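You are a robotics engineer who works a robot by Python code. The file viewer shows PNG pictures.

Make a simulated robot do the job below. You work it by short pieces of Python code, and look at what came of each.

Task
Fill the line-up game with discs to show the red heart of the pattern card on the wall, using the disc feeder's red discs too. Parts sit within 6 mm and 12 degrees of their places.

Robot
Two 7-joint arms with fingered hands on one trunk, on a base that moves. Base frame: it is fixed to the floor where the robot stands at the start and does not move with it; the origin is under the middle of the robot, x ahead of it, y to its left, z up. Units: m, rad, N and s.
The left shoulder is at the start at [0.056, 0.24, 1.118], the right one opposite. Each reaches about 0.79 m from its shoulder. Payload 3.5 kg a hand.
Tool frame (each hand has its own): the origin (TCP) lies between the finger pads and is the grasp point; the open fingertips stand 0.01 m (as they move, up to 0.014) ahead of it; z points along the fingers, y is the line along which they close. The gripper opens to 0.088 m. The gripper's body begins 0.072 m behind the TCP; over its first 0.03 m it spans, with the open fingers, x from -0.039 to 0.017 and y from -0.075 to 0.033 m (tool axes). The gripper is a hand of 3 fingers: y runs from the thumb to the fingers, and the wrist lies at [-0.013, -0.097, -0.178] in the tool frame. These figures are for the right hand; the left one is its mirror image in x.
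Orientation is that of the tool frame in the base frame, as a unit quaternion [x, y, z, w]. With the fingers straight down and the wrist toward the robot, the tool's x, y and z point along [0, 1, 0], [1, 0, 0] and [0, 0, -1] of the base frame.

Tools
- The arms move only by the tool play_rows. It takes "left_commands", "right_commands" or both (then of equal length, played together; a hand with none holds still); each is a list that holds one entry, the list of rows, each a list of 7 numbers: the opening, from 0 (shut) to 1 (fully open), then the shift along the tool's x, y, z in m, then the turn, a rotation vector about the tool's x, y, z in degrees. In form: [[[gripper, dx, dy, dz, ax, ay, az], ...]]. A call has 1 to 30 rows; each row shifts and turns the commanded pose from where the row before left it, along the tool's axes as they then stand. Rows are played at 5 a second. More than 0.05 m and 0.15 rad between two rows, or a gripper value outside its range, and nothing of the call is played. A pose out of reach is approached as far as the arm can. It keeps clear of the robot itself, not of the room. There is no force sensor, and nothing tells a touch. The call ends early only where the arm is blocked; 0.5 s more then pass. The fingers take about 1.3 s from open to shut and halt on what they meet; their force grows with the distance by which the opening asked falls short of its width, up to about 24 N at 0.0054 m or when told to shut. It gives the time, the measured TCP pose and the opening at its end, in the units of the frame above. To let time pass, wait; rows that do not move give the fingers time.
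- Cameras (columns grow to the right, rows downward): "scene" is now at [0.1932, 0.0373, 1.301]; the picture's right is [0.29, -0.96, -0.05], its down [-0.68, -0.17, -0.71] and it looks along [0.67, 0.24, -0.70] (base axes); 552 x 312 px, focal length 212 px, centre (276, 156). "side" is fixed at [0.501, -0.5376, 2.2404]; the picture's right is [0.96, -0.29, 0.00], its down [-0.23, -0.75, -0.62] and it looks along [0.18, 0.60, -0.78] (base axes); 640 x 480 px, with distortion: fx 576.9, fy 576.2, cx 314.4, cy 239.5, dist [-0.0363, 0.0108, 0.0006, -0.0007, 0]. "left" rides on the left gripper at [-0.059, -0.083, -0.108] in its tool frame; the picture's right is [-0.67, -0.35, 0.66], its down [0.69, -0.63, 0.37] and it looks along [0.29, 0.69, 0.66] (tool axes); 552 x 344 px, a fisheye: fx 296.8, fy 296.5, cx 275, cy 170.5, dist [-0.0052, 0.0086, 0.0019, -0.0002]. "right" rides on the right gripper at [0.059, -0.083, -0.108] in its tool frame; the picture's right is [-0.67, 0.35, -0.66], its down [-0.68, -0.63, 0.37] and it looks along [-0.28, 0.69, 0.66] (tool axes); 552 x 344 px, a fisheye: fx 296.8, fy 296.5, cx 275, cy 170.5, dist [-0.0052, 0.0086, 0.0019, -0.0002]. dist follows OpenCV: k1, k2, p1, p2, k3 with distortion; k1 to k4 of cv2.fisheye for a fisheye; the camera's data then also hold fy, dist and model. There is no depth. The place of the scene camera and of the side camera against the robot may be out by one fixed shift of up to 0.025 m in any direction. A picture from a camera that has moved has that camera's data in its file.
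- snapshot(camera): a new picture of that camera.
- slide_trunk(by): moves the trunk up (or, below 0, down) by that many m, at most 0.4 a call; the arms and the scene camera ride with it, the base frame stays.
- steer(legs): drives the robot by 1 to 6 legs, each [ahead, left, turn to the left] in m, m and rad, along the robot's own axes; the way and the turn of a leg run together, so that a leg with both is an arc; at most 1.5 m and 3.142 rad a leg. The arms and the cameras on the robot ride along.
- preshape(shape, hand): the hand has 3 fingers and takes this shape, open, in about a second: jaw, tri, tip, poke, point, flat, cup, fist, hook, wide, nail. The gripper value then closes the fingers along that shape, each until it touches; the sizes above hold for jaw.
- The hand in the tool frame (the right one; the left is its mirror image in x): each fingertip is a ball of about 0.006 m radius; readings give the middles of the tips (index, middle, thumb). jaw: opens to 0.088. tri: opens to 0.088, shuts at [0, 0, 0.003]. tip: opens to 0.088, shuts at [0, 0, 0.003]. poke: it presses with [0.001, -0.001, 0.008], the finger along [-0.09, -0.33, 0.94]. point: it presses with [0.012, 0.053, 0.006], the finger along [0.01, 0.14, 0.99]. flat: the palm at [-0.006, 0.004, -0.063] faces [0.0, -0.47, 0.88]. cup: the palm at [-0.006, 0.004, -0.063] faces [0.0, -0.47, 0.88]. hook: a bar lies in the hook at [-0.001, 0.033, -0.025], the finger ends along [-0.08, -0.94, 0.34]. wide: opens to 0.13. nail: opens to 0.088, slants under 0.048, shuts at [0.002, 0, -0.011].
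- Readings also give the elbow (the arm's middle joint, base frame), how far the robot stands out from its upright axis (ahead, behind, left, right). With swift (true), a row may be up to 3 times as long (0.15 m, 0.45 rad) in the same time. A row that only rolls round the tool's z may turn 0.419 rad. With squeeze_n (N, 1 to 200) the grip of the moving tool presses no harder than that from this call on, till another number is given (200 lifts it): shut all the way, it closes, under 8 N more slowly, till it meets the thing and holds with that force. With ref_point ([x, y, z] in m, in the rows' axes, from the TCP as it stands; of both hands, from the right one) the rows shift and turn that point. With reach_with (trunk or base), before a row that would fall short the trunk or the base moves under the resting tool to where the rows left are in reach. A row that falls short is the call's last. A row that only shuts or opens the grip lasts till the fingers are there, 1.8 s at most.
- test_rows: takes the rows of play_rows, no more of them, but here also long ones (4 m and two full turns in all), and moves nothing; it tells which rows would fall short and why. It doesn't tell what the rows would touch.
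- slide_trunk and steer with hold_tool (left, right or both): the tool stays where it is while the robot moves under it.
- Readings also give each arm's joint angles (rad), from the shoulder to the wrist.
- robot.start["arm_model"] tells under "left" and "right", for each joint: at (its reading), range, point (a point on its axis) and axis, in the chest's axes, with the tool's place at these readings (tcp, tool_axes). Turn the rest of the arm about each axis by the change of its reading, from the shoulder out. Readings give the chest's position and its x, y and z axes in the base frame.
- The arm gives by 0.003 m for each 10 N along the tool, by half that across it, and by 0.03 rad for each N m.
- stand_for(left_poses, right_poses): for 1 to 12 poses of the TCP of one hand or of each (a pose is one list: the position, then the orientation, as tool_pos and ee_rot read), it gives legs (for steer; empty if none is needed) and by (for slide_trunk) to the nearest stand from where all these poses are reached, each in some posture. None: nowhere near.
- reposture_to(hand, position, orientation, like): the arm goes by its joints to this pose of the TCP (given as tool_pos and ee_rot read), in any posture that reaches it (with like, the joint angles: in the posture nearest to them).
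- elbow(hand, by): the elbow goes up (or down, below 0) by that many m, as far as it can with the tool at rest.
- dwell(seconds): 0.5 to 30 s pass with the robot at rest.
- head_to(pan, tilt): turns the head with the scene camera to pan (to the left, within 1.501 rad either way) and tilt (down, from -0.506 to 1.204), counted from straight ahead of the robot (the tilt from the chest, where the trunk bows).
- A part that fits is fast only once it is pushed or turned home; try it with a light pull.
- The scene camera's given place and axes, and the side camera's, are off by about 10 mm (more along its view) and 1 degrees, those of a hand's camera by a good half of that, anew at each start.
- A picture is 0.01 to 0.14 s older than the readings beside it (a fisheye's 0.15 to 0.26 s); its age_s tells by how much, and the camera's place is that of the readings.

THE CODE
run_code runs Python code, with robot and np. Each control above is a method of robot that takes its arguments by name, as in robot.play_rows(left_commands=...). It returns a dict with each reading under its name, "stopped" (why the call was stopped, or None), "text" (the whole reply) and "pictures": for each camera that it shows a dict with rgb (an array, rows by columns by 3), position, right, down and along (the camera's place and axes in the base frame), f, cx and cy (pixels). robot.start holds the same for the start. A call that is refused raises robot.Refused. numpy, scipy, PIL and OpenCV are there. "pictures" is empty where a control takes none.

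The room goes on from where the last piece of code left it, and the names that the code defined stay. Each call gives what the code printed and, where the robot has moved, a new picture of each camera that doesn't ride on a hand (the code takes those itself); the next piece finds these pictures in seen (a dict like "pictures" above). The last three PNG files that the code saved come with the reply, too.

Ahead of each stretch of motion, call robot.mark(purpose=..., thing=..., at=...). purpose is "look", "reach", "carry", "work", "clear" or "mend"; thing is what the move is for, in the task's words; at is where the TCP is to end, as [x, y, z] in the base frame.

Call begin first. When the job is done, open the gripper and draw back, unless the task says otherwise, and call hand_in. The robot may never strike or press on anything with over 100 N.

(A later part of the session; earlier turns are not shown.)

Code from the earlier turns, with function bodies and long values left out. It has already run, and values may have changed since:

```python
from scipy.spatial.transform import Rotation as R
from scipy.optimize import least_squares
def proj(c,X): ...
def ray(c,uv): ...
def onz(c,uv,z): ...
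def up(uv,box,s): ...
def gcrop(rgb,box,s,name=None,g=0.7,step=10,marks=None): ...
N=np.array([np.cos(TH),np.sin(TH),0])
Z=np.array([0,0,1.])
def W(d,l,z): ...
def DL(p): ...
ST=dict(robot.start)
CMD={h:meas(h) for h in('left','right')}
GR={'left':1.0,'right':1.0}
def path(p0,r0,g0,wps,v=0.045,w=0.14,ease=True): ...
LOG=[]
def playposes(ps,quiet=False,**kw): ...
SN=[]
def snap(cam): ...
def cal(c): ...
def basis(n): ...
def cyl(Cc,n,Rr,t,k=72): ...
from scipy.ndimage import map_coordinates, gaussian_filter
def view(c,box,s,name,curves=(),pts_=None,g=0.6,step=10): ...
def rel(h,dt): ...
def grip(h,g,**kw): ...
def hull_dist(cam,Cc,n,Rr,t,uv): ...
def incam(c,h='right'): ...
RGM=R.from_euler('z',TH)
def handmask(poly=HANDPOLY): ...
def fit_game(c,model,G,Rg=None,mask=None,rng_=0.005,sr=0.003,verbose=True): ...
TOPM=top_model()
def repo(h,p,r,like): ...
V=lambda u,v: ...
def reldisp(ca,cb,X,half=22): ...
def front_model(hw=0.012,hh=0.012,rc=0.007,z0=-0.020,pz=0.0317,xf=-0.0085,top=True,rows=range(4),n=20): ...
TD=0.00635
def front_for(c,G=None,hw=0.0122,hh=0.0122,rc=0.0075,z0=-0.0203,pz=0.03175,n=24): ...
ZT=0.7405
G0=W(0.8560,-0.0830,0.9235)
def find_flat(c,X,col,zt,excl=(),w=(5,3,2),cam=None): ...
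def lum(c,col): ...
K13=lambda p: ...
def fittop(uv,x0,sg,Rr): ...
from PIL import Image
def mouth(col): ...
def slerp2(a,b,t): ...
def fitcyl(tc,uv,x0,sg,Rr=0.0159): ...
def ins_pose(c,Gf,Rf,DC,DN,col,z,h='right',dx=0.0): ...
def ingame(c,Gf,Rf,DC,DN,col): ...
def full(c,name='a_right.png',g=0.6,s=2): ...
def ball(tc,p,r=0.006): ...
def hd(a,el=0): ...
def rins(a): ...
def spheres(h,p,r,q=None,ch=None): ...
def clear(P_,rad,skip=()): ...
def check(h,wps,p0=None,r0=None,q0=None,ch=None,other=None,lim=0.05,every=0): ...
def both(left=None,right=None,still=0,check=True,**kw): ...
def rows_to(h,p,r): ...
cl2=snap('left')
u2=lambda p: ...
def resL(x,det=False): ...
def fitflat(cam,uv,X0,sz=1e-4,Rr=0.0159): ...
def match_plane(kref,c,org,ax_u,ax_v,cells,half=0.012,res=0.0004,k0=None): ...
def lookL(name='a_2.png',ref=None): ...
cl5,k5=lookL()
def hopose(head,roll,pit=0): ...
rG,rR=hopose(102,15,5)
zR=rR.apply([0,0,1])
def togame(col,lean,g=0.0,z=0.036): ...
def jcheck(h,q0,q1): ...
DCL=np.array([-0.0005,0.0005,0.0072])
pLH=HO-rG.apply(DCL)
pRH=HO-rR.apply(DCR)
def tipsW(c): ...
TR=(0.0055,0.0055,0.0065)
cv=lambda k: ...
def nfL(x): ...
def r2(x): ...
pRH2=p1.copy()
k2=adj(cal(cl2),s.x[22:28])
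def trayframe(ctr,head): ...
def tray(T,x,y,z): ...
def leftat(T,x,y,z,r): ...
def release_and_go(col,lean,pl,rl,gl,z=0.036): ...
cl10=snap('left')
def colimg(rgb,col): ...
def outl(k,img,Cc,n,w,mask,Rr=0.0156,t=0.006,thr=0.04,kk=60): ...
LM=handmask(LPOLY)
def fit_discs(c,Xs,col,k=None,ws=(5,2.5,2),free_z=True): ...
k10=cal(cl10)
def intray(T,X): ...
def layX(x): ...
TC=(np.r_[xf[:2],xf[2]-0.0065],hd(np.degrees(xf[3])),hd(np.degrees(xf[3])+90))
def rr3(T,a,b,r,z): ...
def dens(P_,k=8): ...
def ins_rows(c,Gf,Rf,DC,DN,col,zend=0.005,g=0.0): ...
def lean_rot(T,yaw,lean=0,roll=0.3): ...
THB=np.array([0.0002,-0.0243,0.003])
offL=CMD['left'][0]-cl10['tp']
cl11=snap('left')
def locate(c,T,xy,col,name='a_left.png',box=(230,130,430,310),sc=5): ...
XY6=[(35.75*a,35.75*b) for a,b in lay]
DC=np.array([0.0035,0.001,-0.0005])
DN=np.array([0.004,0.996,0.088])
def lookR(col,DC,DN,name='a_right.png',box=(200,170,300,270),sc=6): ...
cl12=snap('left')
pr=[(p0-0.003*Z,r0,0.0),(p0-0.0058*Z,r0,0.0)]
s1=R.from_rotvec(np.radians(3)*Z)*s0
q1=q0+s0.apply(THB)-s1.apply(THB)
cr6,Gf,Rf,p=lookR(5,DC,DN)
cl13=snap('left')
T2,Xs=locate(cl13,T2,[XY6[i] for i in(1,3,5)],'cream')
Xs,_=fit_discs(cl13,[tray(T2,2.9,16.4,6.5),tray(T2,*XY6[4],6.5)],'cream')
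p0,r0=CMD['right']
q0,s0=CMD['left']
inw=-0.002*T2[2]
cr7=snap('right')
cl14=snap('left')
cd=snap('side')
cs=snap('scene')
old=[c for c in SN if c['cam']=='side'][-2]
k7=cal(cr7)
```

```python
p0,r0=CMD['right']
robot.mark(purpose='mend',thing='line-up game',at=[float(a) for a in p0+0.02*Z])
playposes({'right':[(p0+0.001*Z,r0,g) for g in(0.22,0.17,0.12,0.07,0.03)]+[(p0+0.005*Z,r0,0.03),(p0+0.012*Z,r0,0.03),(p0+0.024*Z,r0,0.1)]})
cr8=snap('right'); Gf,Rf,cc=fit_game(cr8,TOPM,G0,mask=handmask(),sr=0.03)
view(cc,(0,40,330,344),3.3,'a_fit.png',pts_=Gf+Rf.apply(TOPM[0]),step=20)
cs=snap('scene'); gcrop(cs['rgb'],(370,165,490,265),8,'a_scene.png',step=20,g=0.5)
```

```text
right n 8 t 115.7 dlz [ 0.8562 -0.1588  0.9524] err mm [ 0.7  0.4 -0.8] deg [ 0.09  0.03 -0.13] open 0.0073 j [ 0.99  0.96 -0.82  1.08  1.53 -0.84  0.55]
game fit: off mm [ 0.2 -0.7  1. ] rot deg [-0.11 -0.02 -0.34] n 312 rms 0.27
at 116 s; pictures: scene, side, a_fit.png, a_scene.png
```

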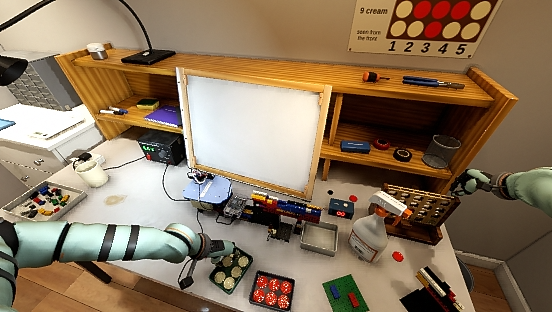

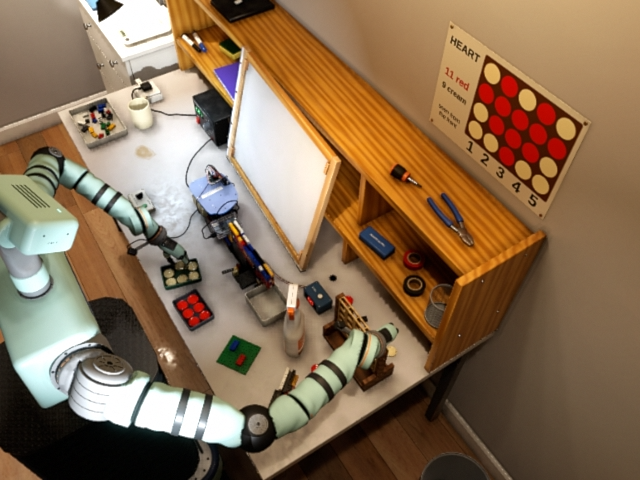

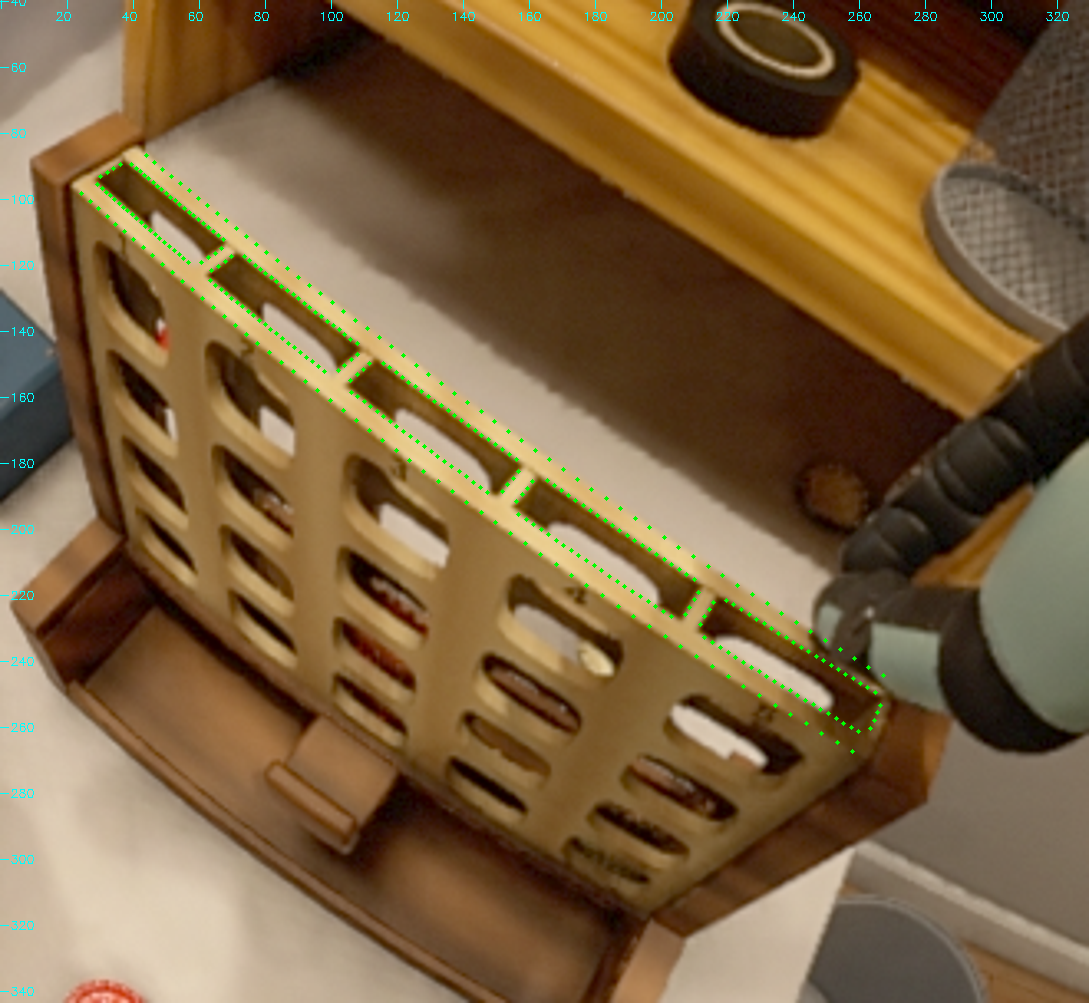

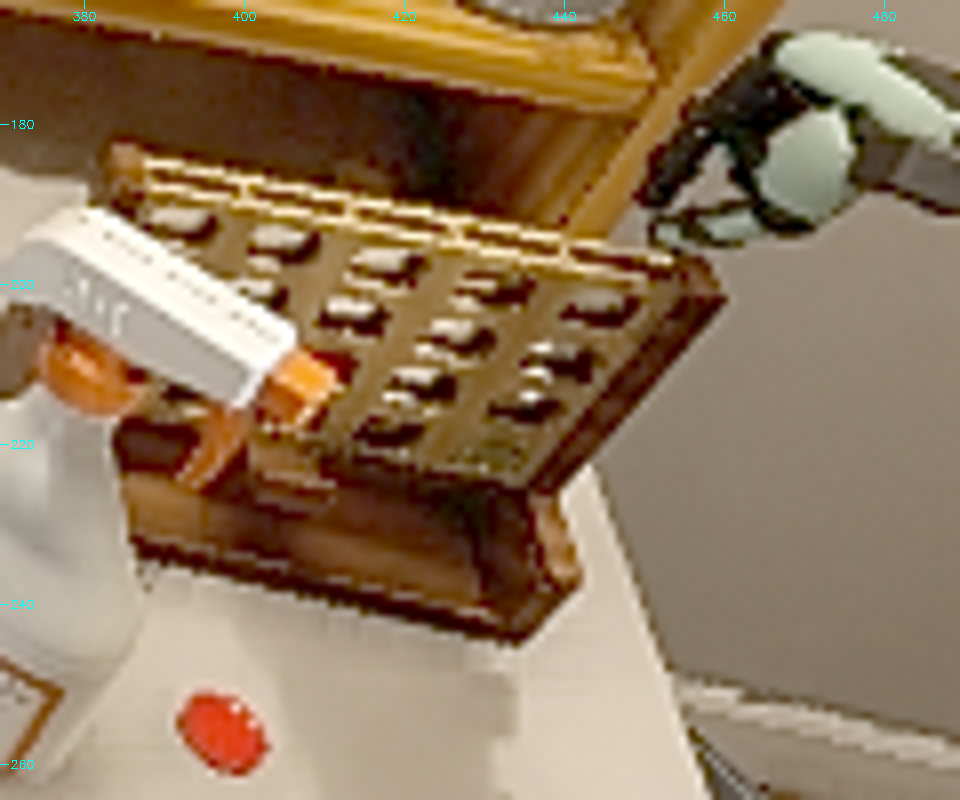

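```python
RGM=RGM*R.from_rotvec([0,0,np.radians(-0.3)])
def fromgame(col,lean=15,g=0.28,up_=True):
    rI=rins(lean); m=mouth(col); l=DL(m)[1]
    return ([(CMD['right'][0]+0.02*Z-0.004*N,CMD['right'][1],0.2)] if up_ else [])+[(W(0.79,min(-0.055,l),0.982),slerp2(rR,rI,0.93),g),(W(0.665,min(-0.075,l*0.6-0.03),0.98),slerp2(rR,rI,0.65),g),(W(0.585,0.04,0.925),slerp2(rR,rI,0.3),g),(pRH-0.07*zR+0.004*Z,rR,g),(pRH-0.035*zR,rR,g,0.03)]
def tohand():
    p0,r0=CMD['left']; return [(np.r_[p0[:2],max(p0[2]+0.015,0.80)],r0,0.0,0.03),((p0+pLH)/2*[1,1,0]+0.85*Z,slerp2(r0,rG,0.5),0.0,0.035),(pLH,rG,0.0,0.035)]
def mutual(DCL_=None,nL=None,name='a_2.png'):
    a=snap('right'); b=snap('left'); kR=cal(a); kL=cal(b); DCL_=DCL if DCL_ is None else DCL_; nL=Z if nL is None else nL
    Cw=b['tp']+b['tr'].apply(DCL_); nw=b['tr'].apply(nL); cv=lambda k:[ball(k,tipsW(c)[t],TR[t]) for c in(a,b) for t in(0,2)]+list(cyl(Cw,nw,0.0156,0.0062))
    if name: Image.fromarray(np.hstack([view(kR,(160,165,290,295),4.5,None,curves=cv(kR),g=0.6),view(kL,(250,145,390,275),4.5,None,curves=cv(kL),g=0.6)])).save(name)
    dR=a['tr'].inv().apply(Cw-a['tp']); print('disc in right tool',(dR*1000).round(1),'left open',ST['left_opening'],'left tips',b['tips'][[0,2]].tolist()); return a,b,dR
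robot.mark(purpose='carry',thing='cream disc to the right hand',at=[float(a) for a in pLH])
both(left=tohand(),right=fromgame(5,up_=False),still=2)
a_,b_,dR=mutual()
```

```text
left n 17 t 120.0 dlz [0.5849 0.1938 0.8654] err mm [ 2.2  2.6 -1.4] deg [ 0.12  0.16 -0.12] open 0.0 j [ 0.35  0.28 -0.93  2.05  0.17 -1.71  1.58]
right n 17 t 120.0 dlz [0.5818 0.1449 0.8618] err mm [-0.7  0.3 -1.1] deg [ 0.12 -0.03 -0.11] open 0.0232 j [ 0.57  0.85 -1.04  1.89  1.38 -0.67  2.5 ]
disc in right tool [ 2.9 -0.2 48. ] left open 0.0 left tips [[-0.0024, 0.0025, 0.0029], [0.0004, -0.0068, 0.0035]]
at 120 s; pictures: scene, side, a_2.png
```

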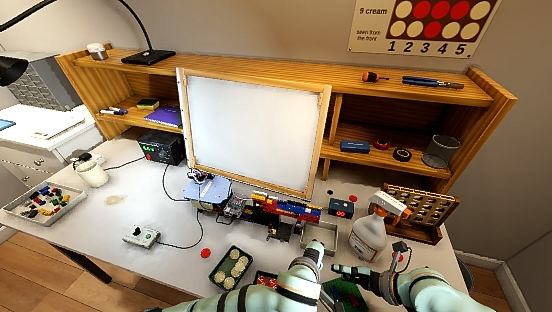

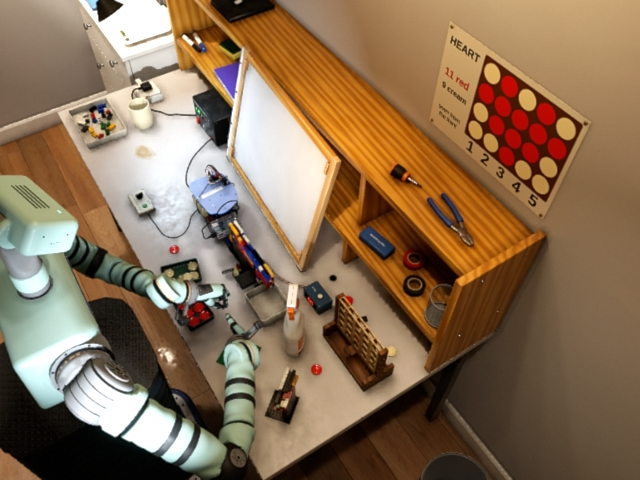

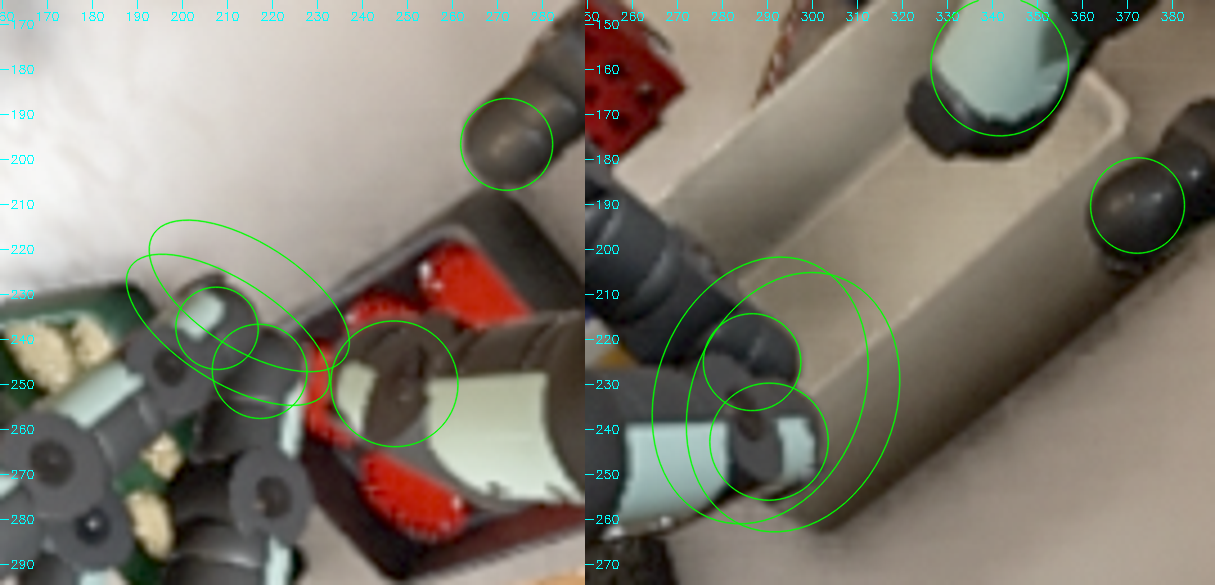

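```python
cs=snap('scene'); cd=snap('side')
gcrop(cs['rgb'],(190,225,310,312),8,'a_scene.png',step=20,g=0.7); gcrop(cd['rgb'],(140,230,260,340),8,'a_side.png',step=20,g=0.7); full(a_,'a_right.png')
for t in LOG[-4:]: print([l for l in t.split('\n') if l.startswith(('clock','left_opening','left_fingert'))])
```

```text
['clock: 110.5', 'left_opening: 0.029', 'left_fingertips: [[-0.0009, 0.0201, 0.0031], [0.0069, -0.0017, -0.0495], [-0.0002, -0.0187, 0.0023]]']
['clock: 112.6', 'left_opening: 0.0274', 'left_fingertips: [[-0.001, 0.0204, 0.0026], [0.0067, -0.0028, -0.044], [0.0001, -0.0196, 0.0034]]']
['clock: 115.7', 'left_opening: 0.0274', 'left_fingertips: [[-0.001, 0.0204, 0.0026], [0.0067, -0.0028, -0.044], [0.0001, -0.0196, 0.0034]]']
['clock: 120.0', 'left_opening: 0.0', 'left_fingertips: [[-0.0024, 0.0025, 0.0029], [0.0072, -0.0027, -0.0443], [0.0004, -0.0068, 0.0035]]']
at 120 s; pictures: a_scene.png, a_side.png, a_right.png
```

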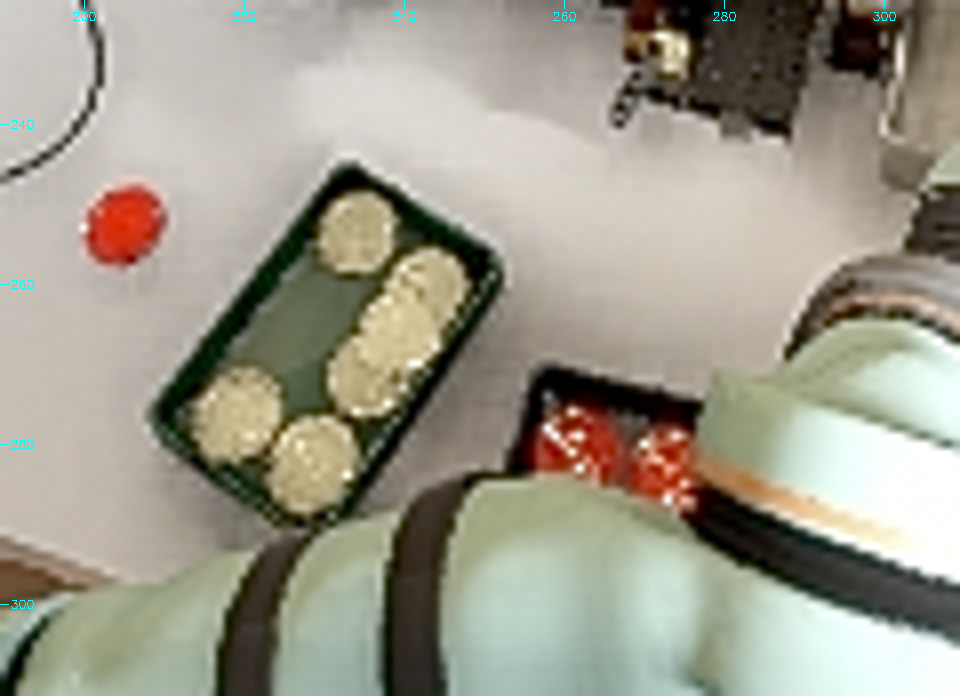

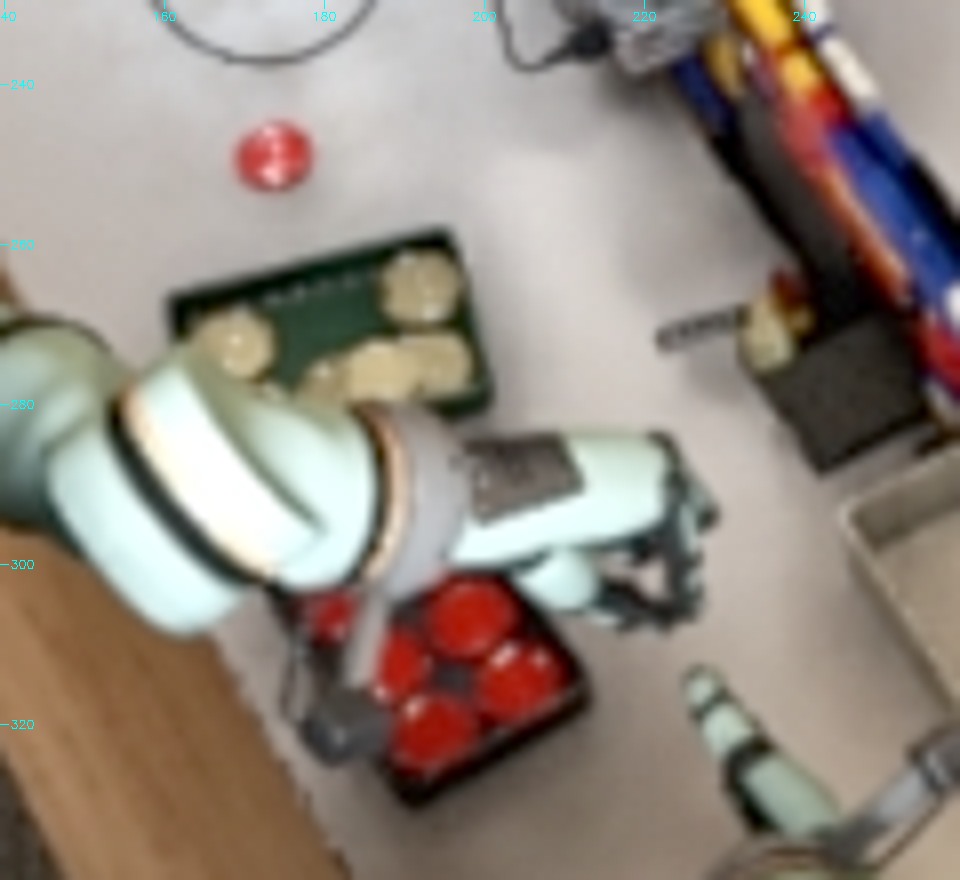

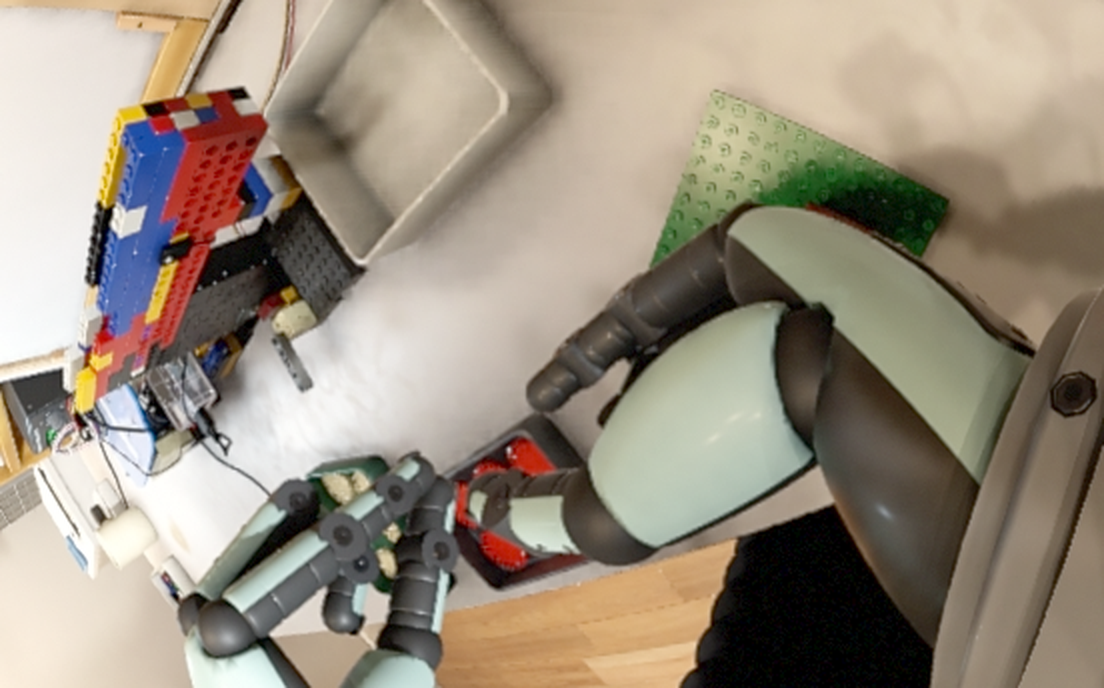

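```python
ks=cal(cs); ref=np.array([onz(ks,uv,ZT+0.008) for uv in(up((357,235),(190,225),8),up((237,413),(190,225),8),up((312,465),(190,225),8))]).reshape(3,3)
print(intray(T2,ref)); Xt=onz(ks,up((400,328),(190,225),8),ZT+0.015).reshape(3)-(ref-np.array([tray(T2,*XY6[i],8) for i in(0,4,5)])).mean(0); print(intray(T2,Xt))
xy=intray(T2,Xt)[0]
rT=lean_rot(T2,0,0); pl=leftat(T2,xy[0],xy[1],30,rT)+offL
robot.mark(purpose='mend',thing='cream disc fallen back into its tray',at=[float(a) for a in pl])
def totray(pl,rl,gl):
    pL,rL_=CMD['left']; return [(pL+0.03*zR+0.002*Z,rL_,max(GR['left'],0.2)),(pl+0.05*Z-0.035*(pl-pL)/np.linalg.norm(pl-pL),slerp2(rL_,rl,0.85),gl),(pl,rl,gl,0.03)]
both(left=totray(pl,rT,0.43),right=[(CMD['right'][0],rR,0.28),(CMD['right'][0]+0.0001*zR,rR,0.28),(pRH2,rR,0.28,0.008)],still=2)
cl15=snap('left'); T2,Xs=locate(cl15,T2,[XY6[i] for i in(4,5)],'cream',box=(230,130,480,344),sc=4.2)
```

```text
[[ 37.9  20.5   8.4]
 [-37.8  17.6   8.4]
 [-37.8 -18.6   8.4]]
[[ 15.9 -20.3  15. ]]
left n 9 t 122.5 dlz [0.5573 0.4125 0.7725] err mm [ 3.4 -0.  -1. ] deg [ 0.02  0.17 -0.35] open 0.0354 j [ 0.2   0.96 -0.8   2.05  0.51 -1.08  1.19]
right n 9 t 122.5 dlz [0.5853 0.179  0.8607] err mm [ 0.4 -0.9  0.4] deg [ 0.14 -0.11 -0.04] open 0.0232 j [ 0.59  0.75 -1.04  1.86  1.28 -0.72  2.62]
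tray shift [ 3.  -0.7 -3.8] discs [[-36.1, 17.7], [-35.2, -18.0]] [22, 44]
index, thumb [[39.4, -19.7, 32.9], [-11.0, -20.3, 33.5]]
at 123 s; pictures: scene, side, a_left.png
```

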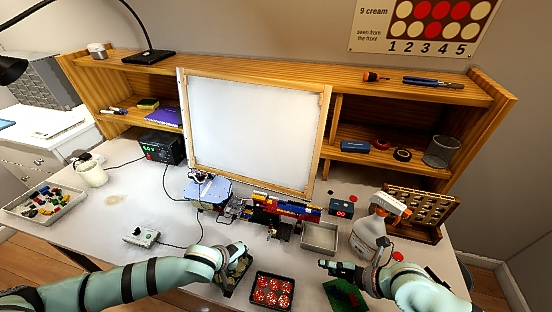

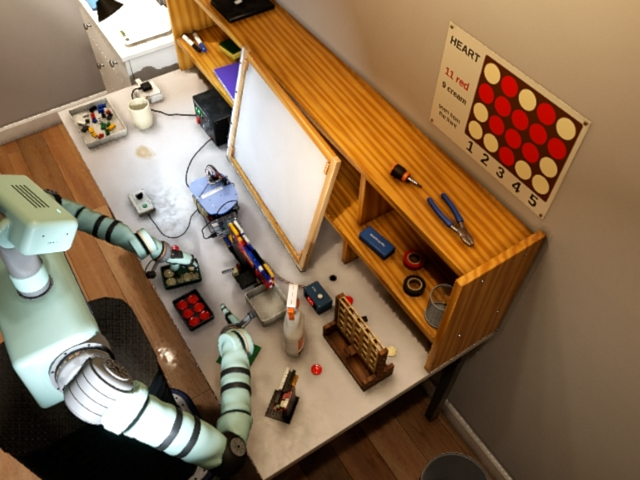

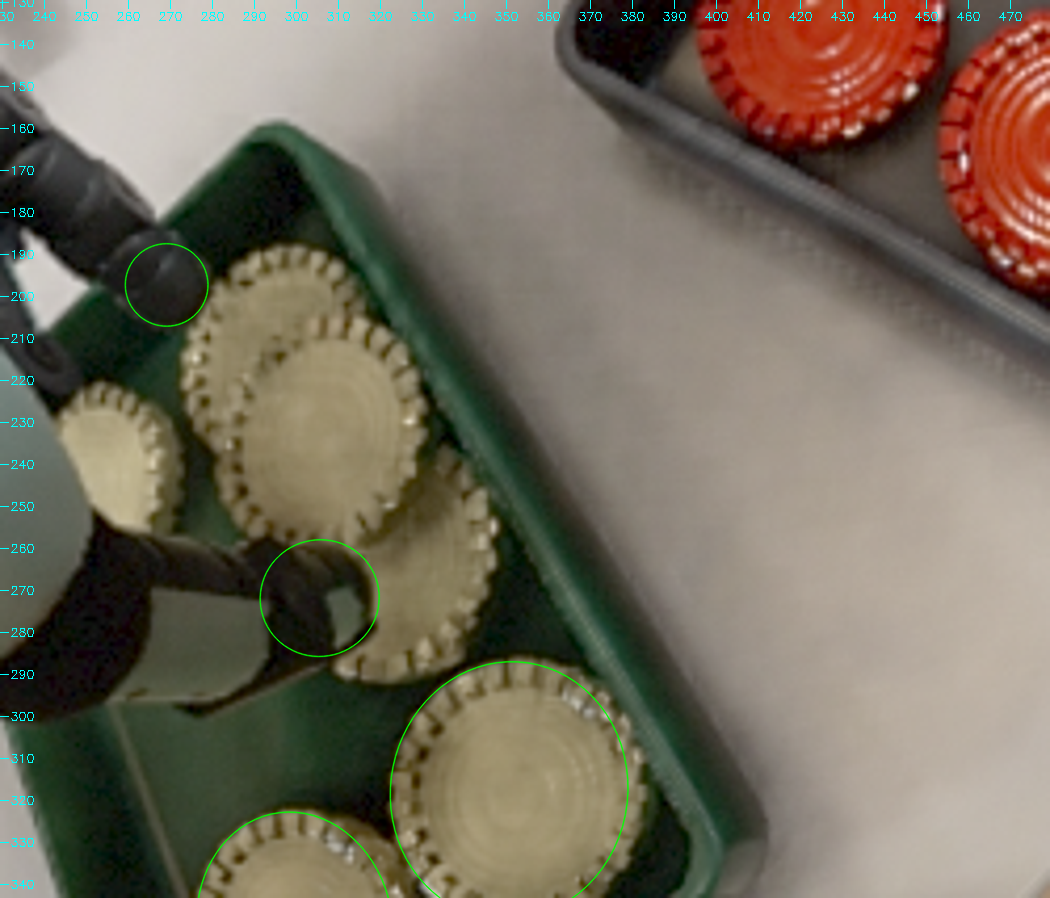

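```python
def tray_pts(T,dim,dx=np.zeros(4)):
    a,b,r,h,ab,bb=dim; c_,s_=np.cos(dx[3]),np.sin(dx[3]); T_=(T[0]+dx[:3],c_*T[1]+s_*T[2],c_*T[2]-s_*T[1])
    return np.vstack([dens(rr3(T_,a,b,r,h-1),3),dens(rr3(T_,a-1,b-1,r-1,h),3),dens(rr3(T_,ab,bb,r,0.5),3)]),T_
def unit_xy(k,X):   # gnomonic coordinates about the tray's direction, so that straight edges stay straight
    return X
def tray_res(k,P3,uv):
    """signed angular distance (px) of pixels from the hull of P3"""
    ax=P3.mean(0)-k['position']; ax/=np.linalg.norm(ax); _,e1,e2=basis(ax); g=lambda d:np.stack([d@e1,d@e2],1)/(d@ax)[:,None]
    from scipy.spatial import ConvexHull
    eq=ConvexHull(g(P3-k['position'])).equations; q=g(ray(k,uv)); return (q@eq[:,:2].T+eq[:,2]).max(1)*297/(1+(q**2).sum(1))**0.75
def tray_edge(k,P3,w,mask=None):
    from scipy.spatial import ConvexHull
    ax=P3.mean(0)-k['position']; ax/=np.linalg.norm(ax); _,e1,e2=basis(ax); d=P3-k['position']; hv=P3[ConvexHull(np.stack([d@e1,d@e2],1)/(d@ax)[:,None]).vertices]
    hv=np.vstack([hv,hv[:1]]); s_=np.r_[0,np.cumsum(np.linalg.norm(np.diff(hv,axis=0),axis=1))]; q=np.linspace(0,s_[-1],150,endpoint=False); f=lambda q:proj(k,np.stack([np.interp(q%s_[-1],s_,hv[:,i]) for i in range(3)],1))
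    uv=f(q); tg=f(q+5e-4)-f(q-5e-4); nn=np.stack([tg[:,1],-tg[:,0]],1); nn/=np.linalg.norm(nn,axis=1,keepdims=True); nn*=np.sign(((uv-proj(k,P3.mean(0)))*nn).sum(1))[:,None]
    img=gaussian_filter((k['rgb'][...,0]/255.)**0.6,0.6); ss=np.arange(-w,w+.01,0.2); P_=uv[:,None]+ss[None,:,None]*nn[:,None]
    ff=lambda P:map_coordinates(img,[P[...,1],P[...,0]],order=1,mode='nearest'); g=ff(P_+0.7*nn[:,None])-ff(P_-0.7*nn[:,None]); j=g.argmax(1); tg=uv+ss[j][:,None]*nn
    u=np.clip(np.round(tg).astype(int),0,[551,343]); mask=LM if mask is None else mask
    return tg[(j>0)&(j<len(ss)-1)&(g.max(1)>0.06)&(mask[u[:,1],u[:,0]]==0)]
dim=np.array([58.3,41.3,7,22.5,57.3,40.3])
views=[(cl10,k10),(cl2,k2),(cl11,cal(cl11)),(cl14,cal(cl14)),(cl15,cal(cl15)),(cl12,cal(cl12))]
xs=np.zeros(4+3*(len(views)-1))
def vdx(xs,i): return xs[:4]+(np.r_[xs[1+3*i:4+3*i],0] if i else 0)
for w in(6,3,2):
    E_=[tray_edge(k,tray_pts(TC,dim,vdx(xs,i))[0],w) for i,(c,k) in enumerate(views)]
    f=lambda x:np.r_[np.concatenate([tray_res(k,tray_pts(TC,x[:6],vdx(x[6:],i))[0],E_[i]) for i,(c,k) in enumerate(views)])/0.5,x[10:]/0.001,x[8]/0.0003,(x[:6]-[58.3,41.3,7,22.5,57.3,40.3])/2]
    so3=least_squares(f,np.r_[dim,xs],x_scale=np.r_[np.ones(6),[.001]*3,0.01,np.full(len(xs)-4,.001)],loss='cauchy'); dim=so3.x[:6]; xs=so3.x[6:]
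print(dim.round(1),intray(TC,TC[0]+xs[:3]),np.degrees(xs[3]),[(DL(vdx(xs,i)[:3]-xs[:3])*1000).round(1).tolist() for i in range(len(views))],[len(e) for e in E_],np.median(np.abs(so3.fun[:-22]))*0.5)
ims=[gcrop(views[i][0]['rgb'],(230,120,470,344),2.5,None,marks=E_[i],step=0) for i in(0,1,3,4)]
Image.fromarray(np.vstack([np.hstack(ims[:2]),np.hstack(ims[2:])])).save('a_1.png')
```

```text
[59.6 42.4  8.  19.6 59.1 41.5] [[0.9 0.1 0. ]] -0.9340905226957905 [[0.0, 0.0, 0.0], [1.7, 3.5, 0.4], [0.4, 1.2, 1.0], [2.2, 0.7, 0.6], [0.1, -0.5, 1.9], [-0.0, 0.8, 0.8]] [95, 110, 81, 92, 51, 80] 0.21086892415978023
at 123 s; pictures: a_1.png
```

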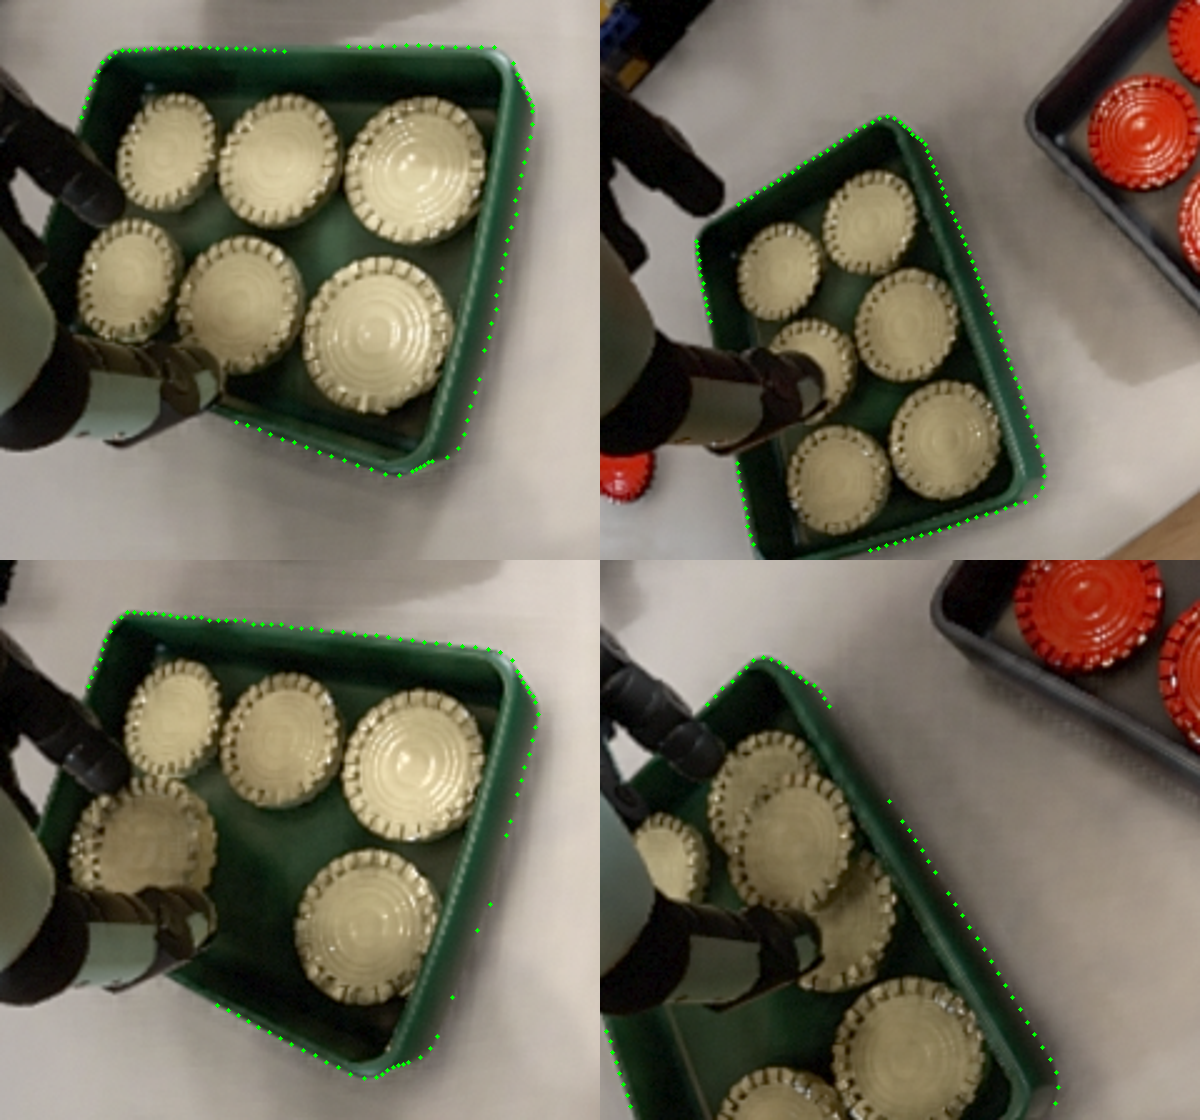

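```python
TC=(TC[0]+np.array([0,0,0.0005]),TC[1],TC[2])
def fittopw(k,uv,X0,Rr=0.0156):
    so=least_squares(lambda x:hull_dist(k,np.r_[x,X0[2]],Z,Rr,1e-5,uv)/0.5,X0[:2],x_scale=0.001,loss='soft_l1'); return np.r_[so.x,X0[2]],(so.fun*0.5).round(1)
k15=cal(cl15); uv=np.array([up(p,(230,130),4.2) for p in [(345,312),(300,320),(262,350),(232,395),(215,450),(222,505),(250,540),(385,325),(415,365),(427,415),(420,470),(395,515),(365,537)]]).reshape(-1,2)
Xt,e=fittopw(k15,uv,tray(TC,16,-20,16)); print(intray(TC,Xt),e)
Xs,_=fit_discs(cl15,[tray(TC,*XY6[i],6.5) for i in(4,5)],'cream'); print(intray(TC,Xs))
MIDL=np.array([-0.0002,0.0,0.0033])
def down_rows(c,Xtop,r,g,press=0.003,zs=(0.009,0.002)):
    """Xtop: middle of the disc's top face"""
    pT=Xtop+(0.0067-TD)*Z-r.apply(MIDL)+CMD['left'][0]-c['tp']
    return [(pT+z*Z,r,g) for z in zs]+[(pT-press*Z,r,g)]*2
def disc_in_left(c,col,name='a_left.png',x0=(0,0),ztop=0.0036,w=(4,2.5),box=(245,180,345,290)):
    """with the tips on the surface: the disc's middle in the tool frame"""
    tc=incam(c,'left'); img=colimg(c['rgb'],col); n=c['tr'].inv().apply(-Z); x=np.array(x0,float)*1e-3
    Cf=lambda x:np.r_[x,0]+n*(ztop+TD/2)
    for w_ in w:
        uv=outl(tc,img,Cf(x),n,w_,LM2,thr=0.03)
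        if len(uv)>8: x=least_squares(lambda x:hull_dist(tc,Cf(x),n,0.0156,0.0062,uv)/0.5,x,x_scale=0.001,loss='cauchy').x
    if name:
        im=view(tc,box,6,None,curves=[cyl(Cf(x),n,0.0156,0.0062)[1]],g=0.6); Image.fromarray(np.hstack([gcrop(c['rgb'],box,6,None,g=0.6,marks=uv if len(uv) else None),im])).save(name)
    print('disc in left tool',(x*1000).round(1),len(uv),'tips',(c['tips'][[0,2]]*1000).round(1).tolist()); return x
LM2=handmask(np.array([[0,150],[60,160],[120,125],[180,110],[240,145],[284,190],[284,210],[270,217],[255,216],[256,250],[308,249],[322,265],[322,292],[280,305],[225,305],[140,260],[90,344],[0,344]],np.int32))
robot.mark(purpose='reach',thing='cream disc lying on two others',at=[float(a) for a in Xt])
playposes({'left':down_rows(cl15,Xt,rT,0.42)})
cl16=snap('left'); x=disc_in_left(cl16,'cream'); print('tips in tray',intray(TC,tipsW(cl16)[[0,2]]))
x_=disc_in_left(cl5,'cream',name=None); x_=disc_in_left(cl13,'cream',name=None)
```

```text
[[ 17.2 -22.4  16. ]] [0.6 1.  0.7 1.  2.3 3.1 2.4 0.6 0.  0.5 1.3 1.6 0.7]
[[-34.8  16.2   6.5]
 [-33.8 -18.9   6.5]]
left n 4 t 123.8 dlz [0.5571 0.4084 0.7614] err mm [ 3.9 -0.6  3.6] deg [-0.14  0.16 -0.19] open 0.037 j [ 0.19  0.93 -0.81  2.01  0.47 -1.05  1.18]
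disc in left tool [ 1.2 -1.2] 18 tips [[-0.1, 25.2, 3.2], [-0.4, -25.2, 2.8]]
tips in tray [[ 42.9 -22.7  17.9]
 [ -7.5 -23.1  18.5]]
disc in left tool [0.  0.1] 23 tips [[0.5, 22.8, 3.7], [1.0, -21.8, 2.9]]
disc in left tool [ 0.2 -2.8] 15 tips [[-0.9, 20.4, 3.1], [0.9, -20.1, 1.4]]
at 124 s; pictures: scene, side, a_left.png
```

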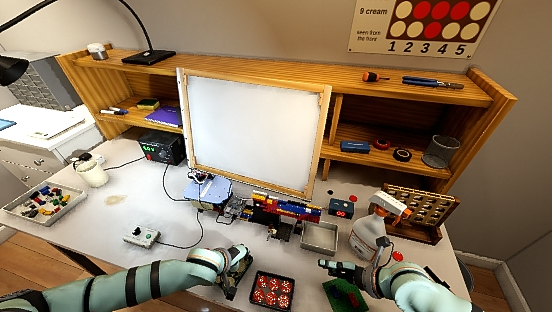

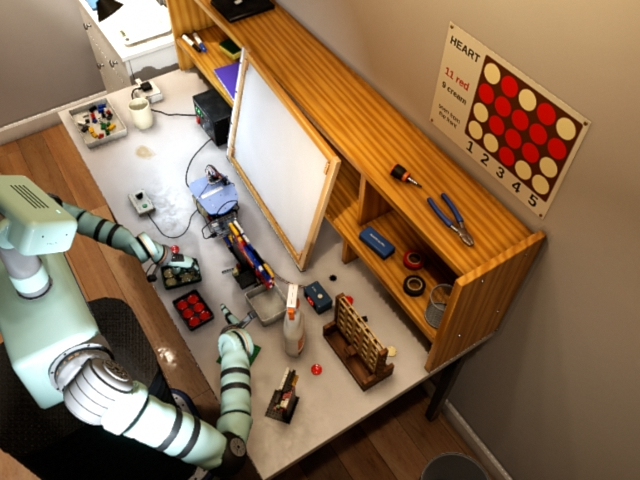

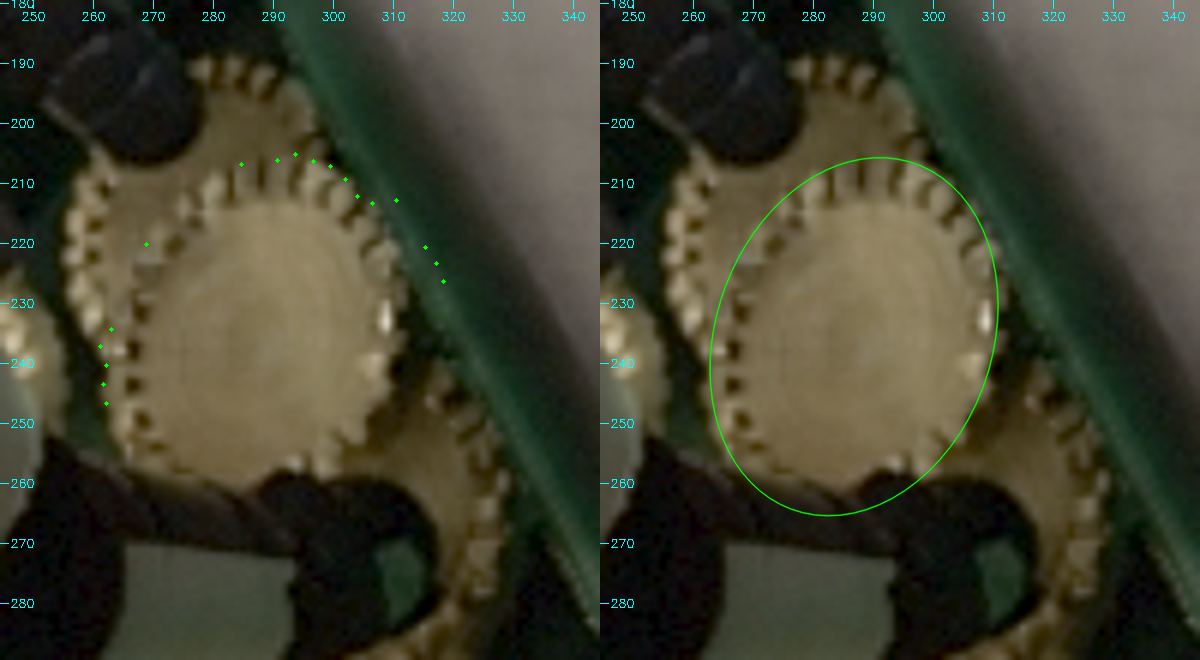

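```python
def pinch_and_bring(dx=0.0,away=np.zeros(3),g=None,zsafe=0.79,what='disc',sq=6):
    q0,s0=CMD['left']; q0=q0+s0.apply([dx,0,0])
    playposes({'left':([(q0,s0,GR['left'])] if abs(dx)>3e-4 else [])+[(q0,s0,0.0)]},squeeze_n=sq,quiet=True); c=snap('left'); o=ST['left_opening']
    robot.mark(purpose='carry',thing=what+' to the right hand',at=[float(a) for a in pLH])
    ps=[(q0+0.005*Z+away*0.3,s0,0.0),(q0+0.013*Z+away,s0,0.0)]; p1=ps[-1][0]; pre=pLH+0.045*zR
    wps=[(np.r_[p1[:2],max(zsafe,p1[2]+0.015)],s0,0.0,0.025),((p1+pre)/2*[1,1,0]+0.845*Z,slerp2(s0,rG,0.55),0.0),(pre,rG,0.0),(pLH,rG,0.0,0.025)]
    ps+=path(p1,s0,0.0,wps); ps+=ps[-1:]
    playposes({'left':ps},squeeze_n=1.5); print('opening at the pinch',o); return c
cl17=pinch_and_bring(0.0007,0.002*TC[2],what='cream disc')
a_,b_,dR=mutual()
```

```text
left n 11 t 128.4 dlz [0.5849 0.1921 0.8668] err mm [2.2 0.8 0. ] deg [-0.02 -0.02 -0.13] open 0.0256 j [ 0.32  0.26 -0.91  2.05  0.15 -1.69  1.54]
opening at the pinch 0.0274
disc in right tool [ 1.5  0.5 12.2] left open 0.0256 left tips [[0.0004, 0.0198, 0.0043], [0.0003, -0.0211, 0.003]]
at 128 s; pictures: scene, side, a_2.png
```

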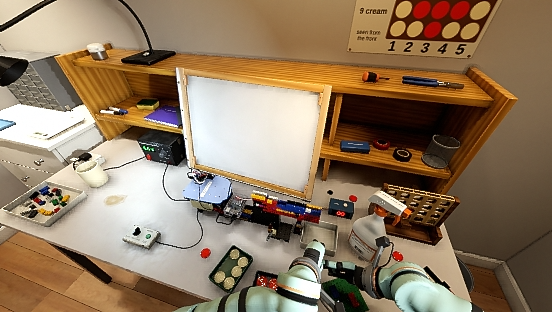

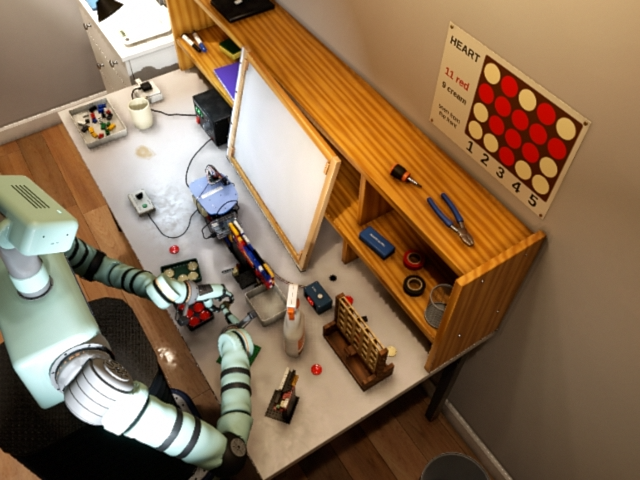

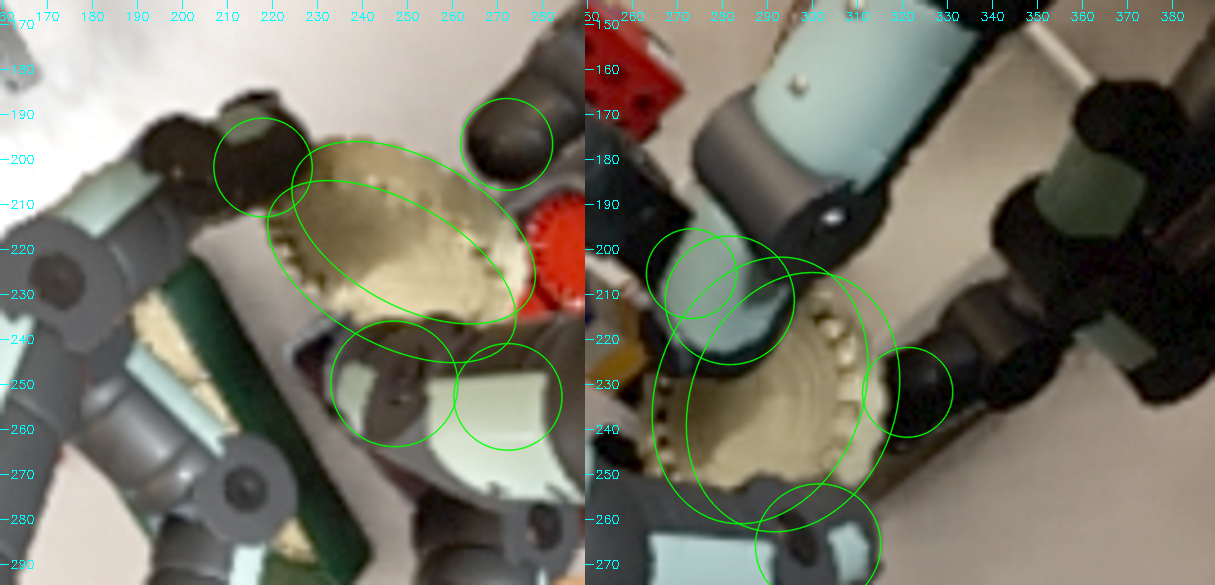

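```python
def take(dR,corr=np.zeros(3)):
    adv=dR+corr-np.array([0.0003,-0.0001,0.0108]); p1=rel('right',adv)
    robot.mark(purpose='reach',thing='disc in the left hand',at=[float(a) for a in p1])
    playposes({'right':[(p1,rR,0.2),(p1,rR,0.0)]},squeeze_n=8,quiet=True); print('right open',ST['right_opening'],ST['right_fingertips'][0::2],'left open',ST['left_opening'])
take(dR,np.array([0,0,0.001]))
grip('left',0.44,quiet=True)
a_,b_,dR=mutual(name=None)
Image.fromarray(np.hstack([gcrop(a_['rgb'],(205,175,295,265),6.5,None,g=0.6),gcrop(b_['rgb'],(250,185,340,275),6.5,None,g=0.6)])).save('a_2.png')
print(a_['tips'].tolist())
```

```text
right open 0.0027 [[0.0004, 0.006, 0.0042], [0.0003, -0.0098, 0.0013]] left open 0.0256
disc in right tool [0.6 0.6 8.4] left open 0.0379 left tips [[-0.0006, 0.0257, 0.0046], [0.0003, -0.0268, 0.0027]]
[[0.0011, 0.0053, 0.004], [-0.007, -0.0022, -0.0492], [0.0003, -0.0098, 0.0013]]
at 131 s; pictures: scene, side, a_2.png
```

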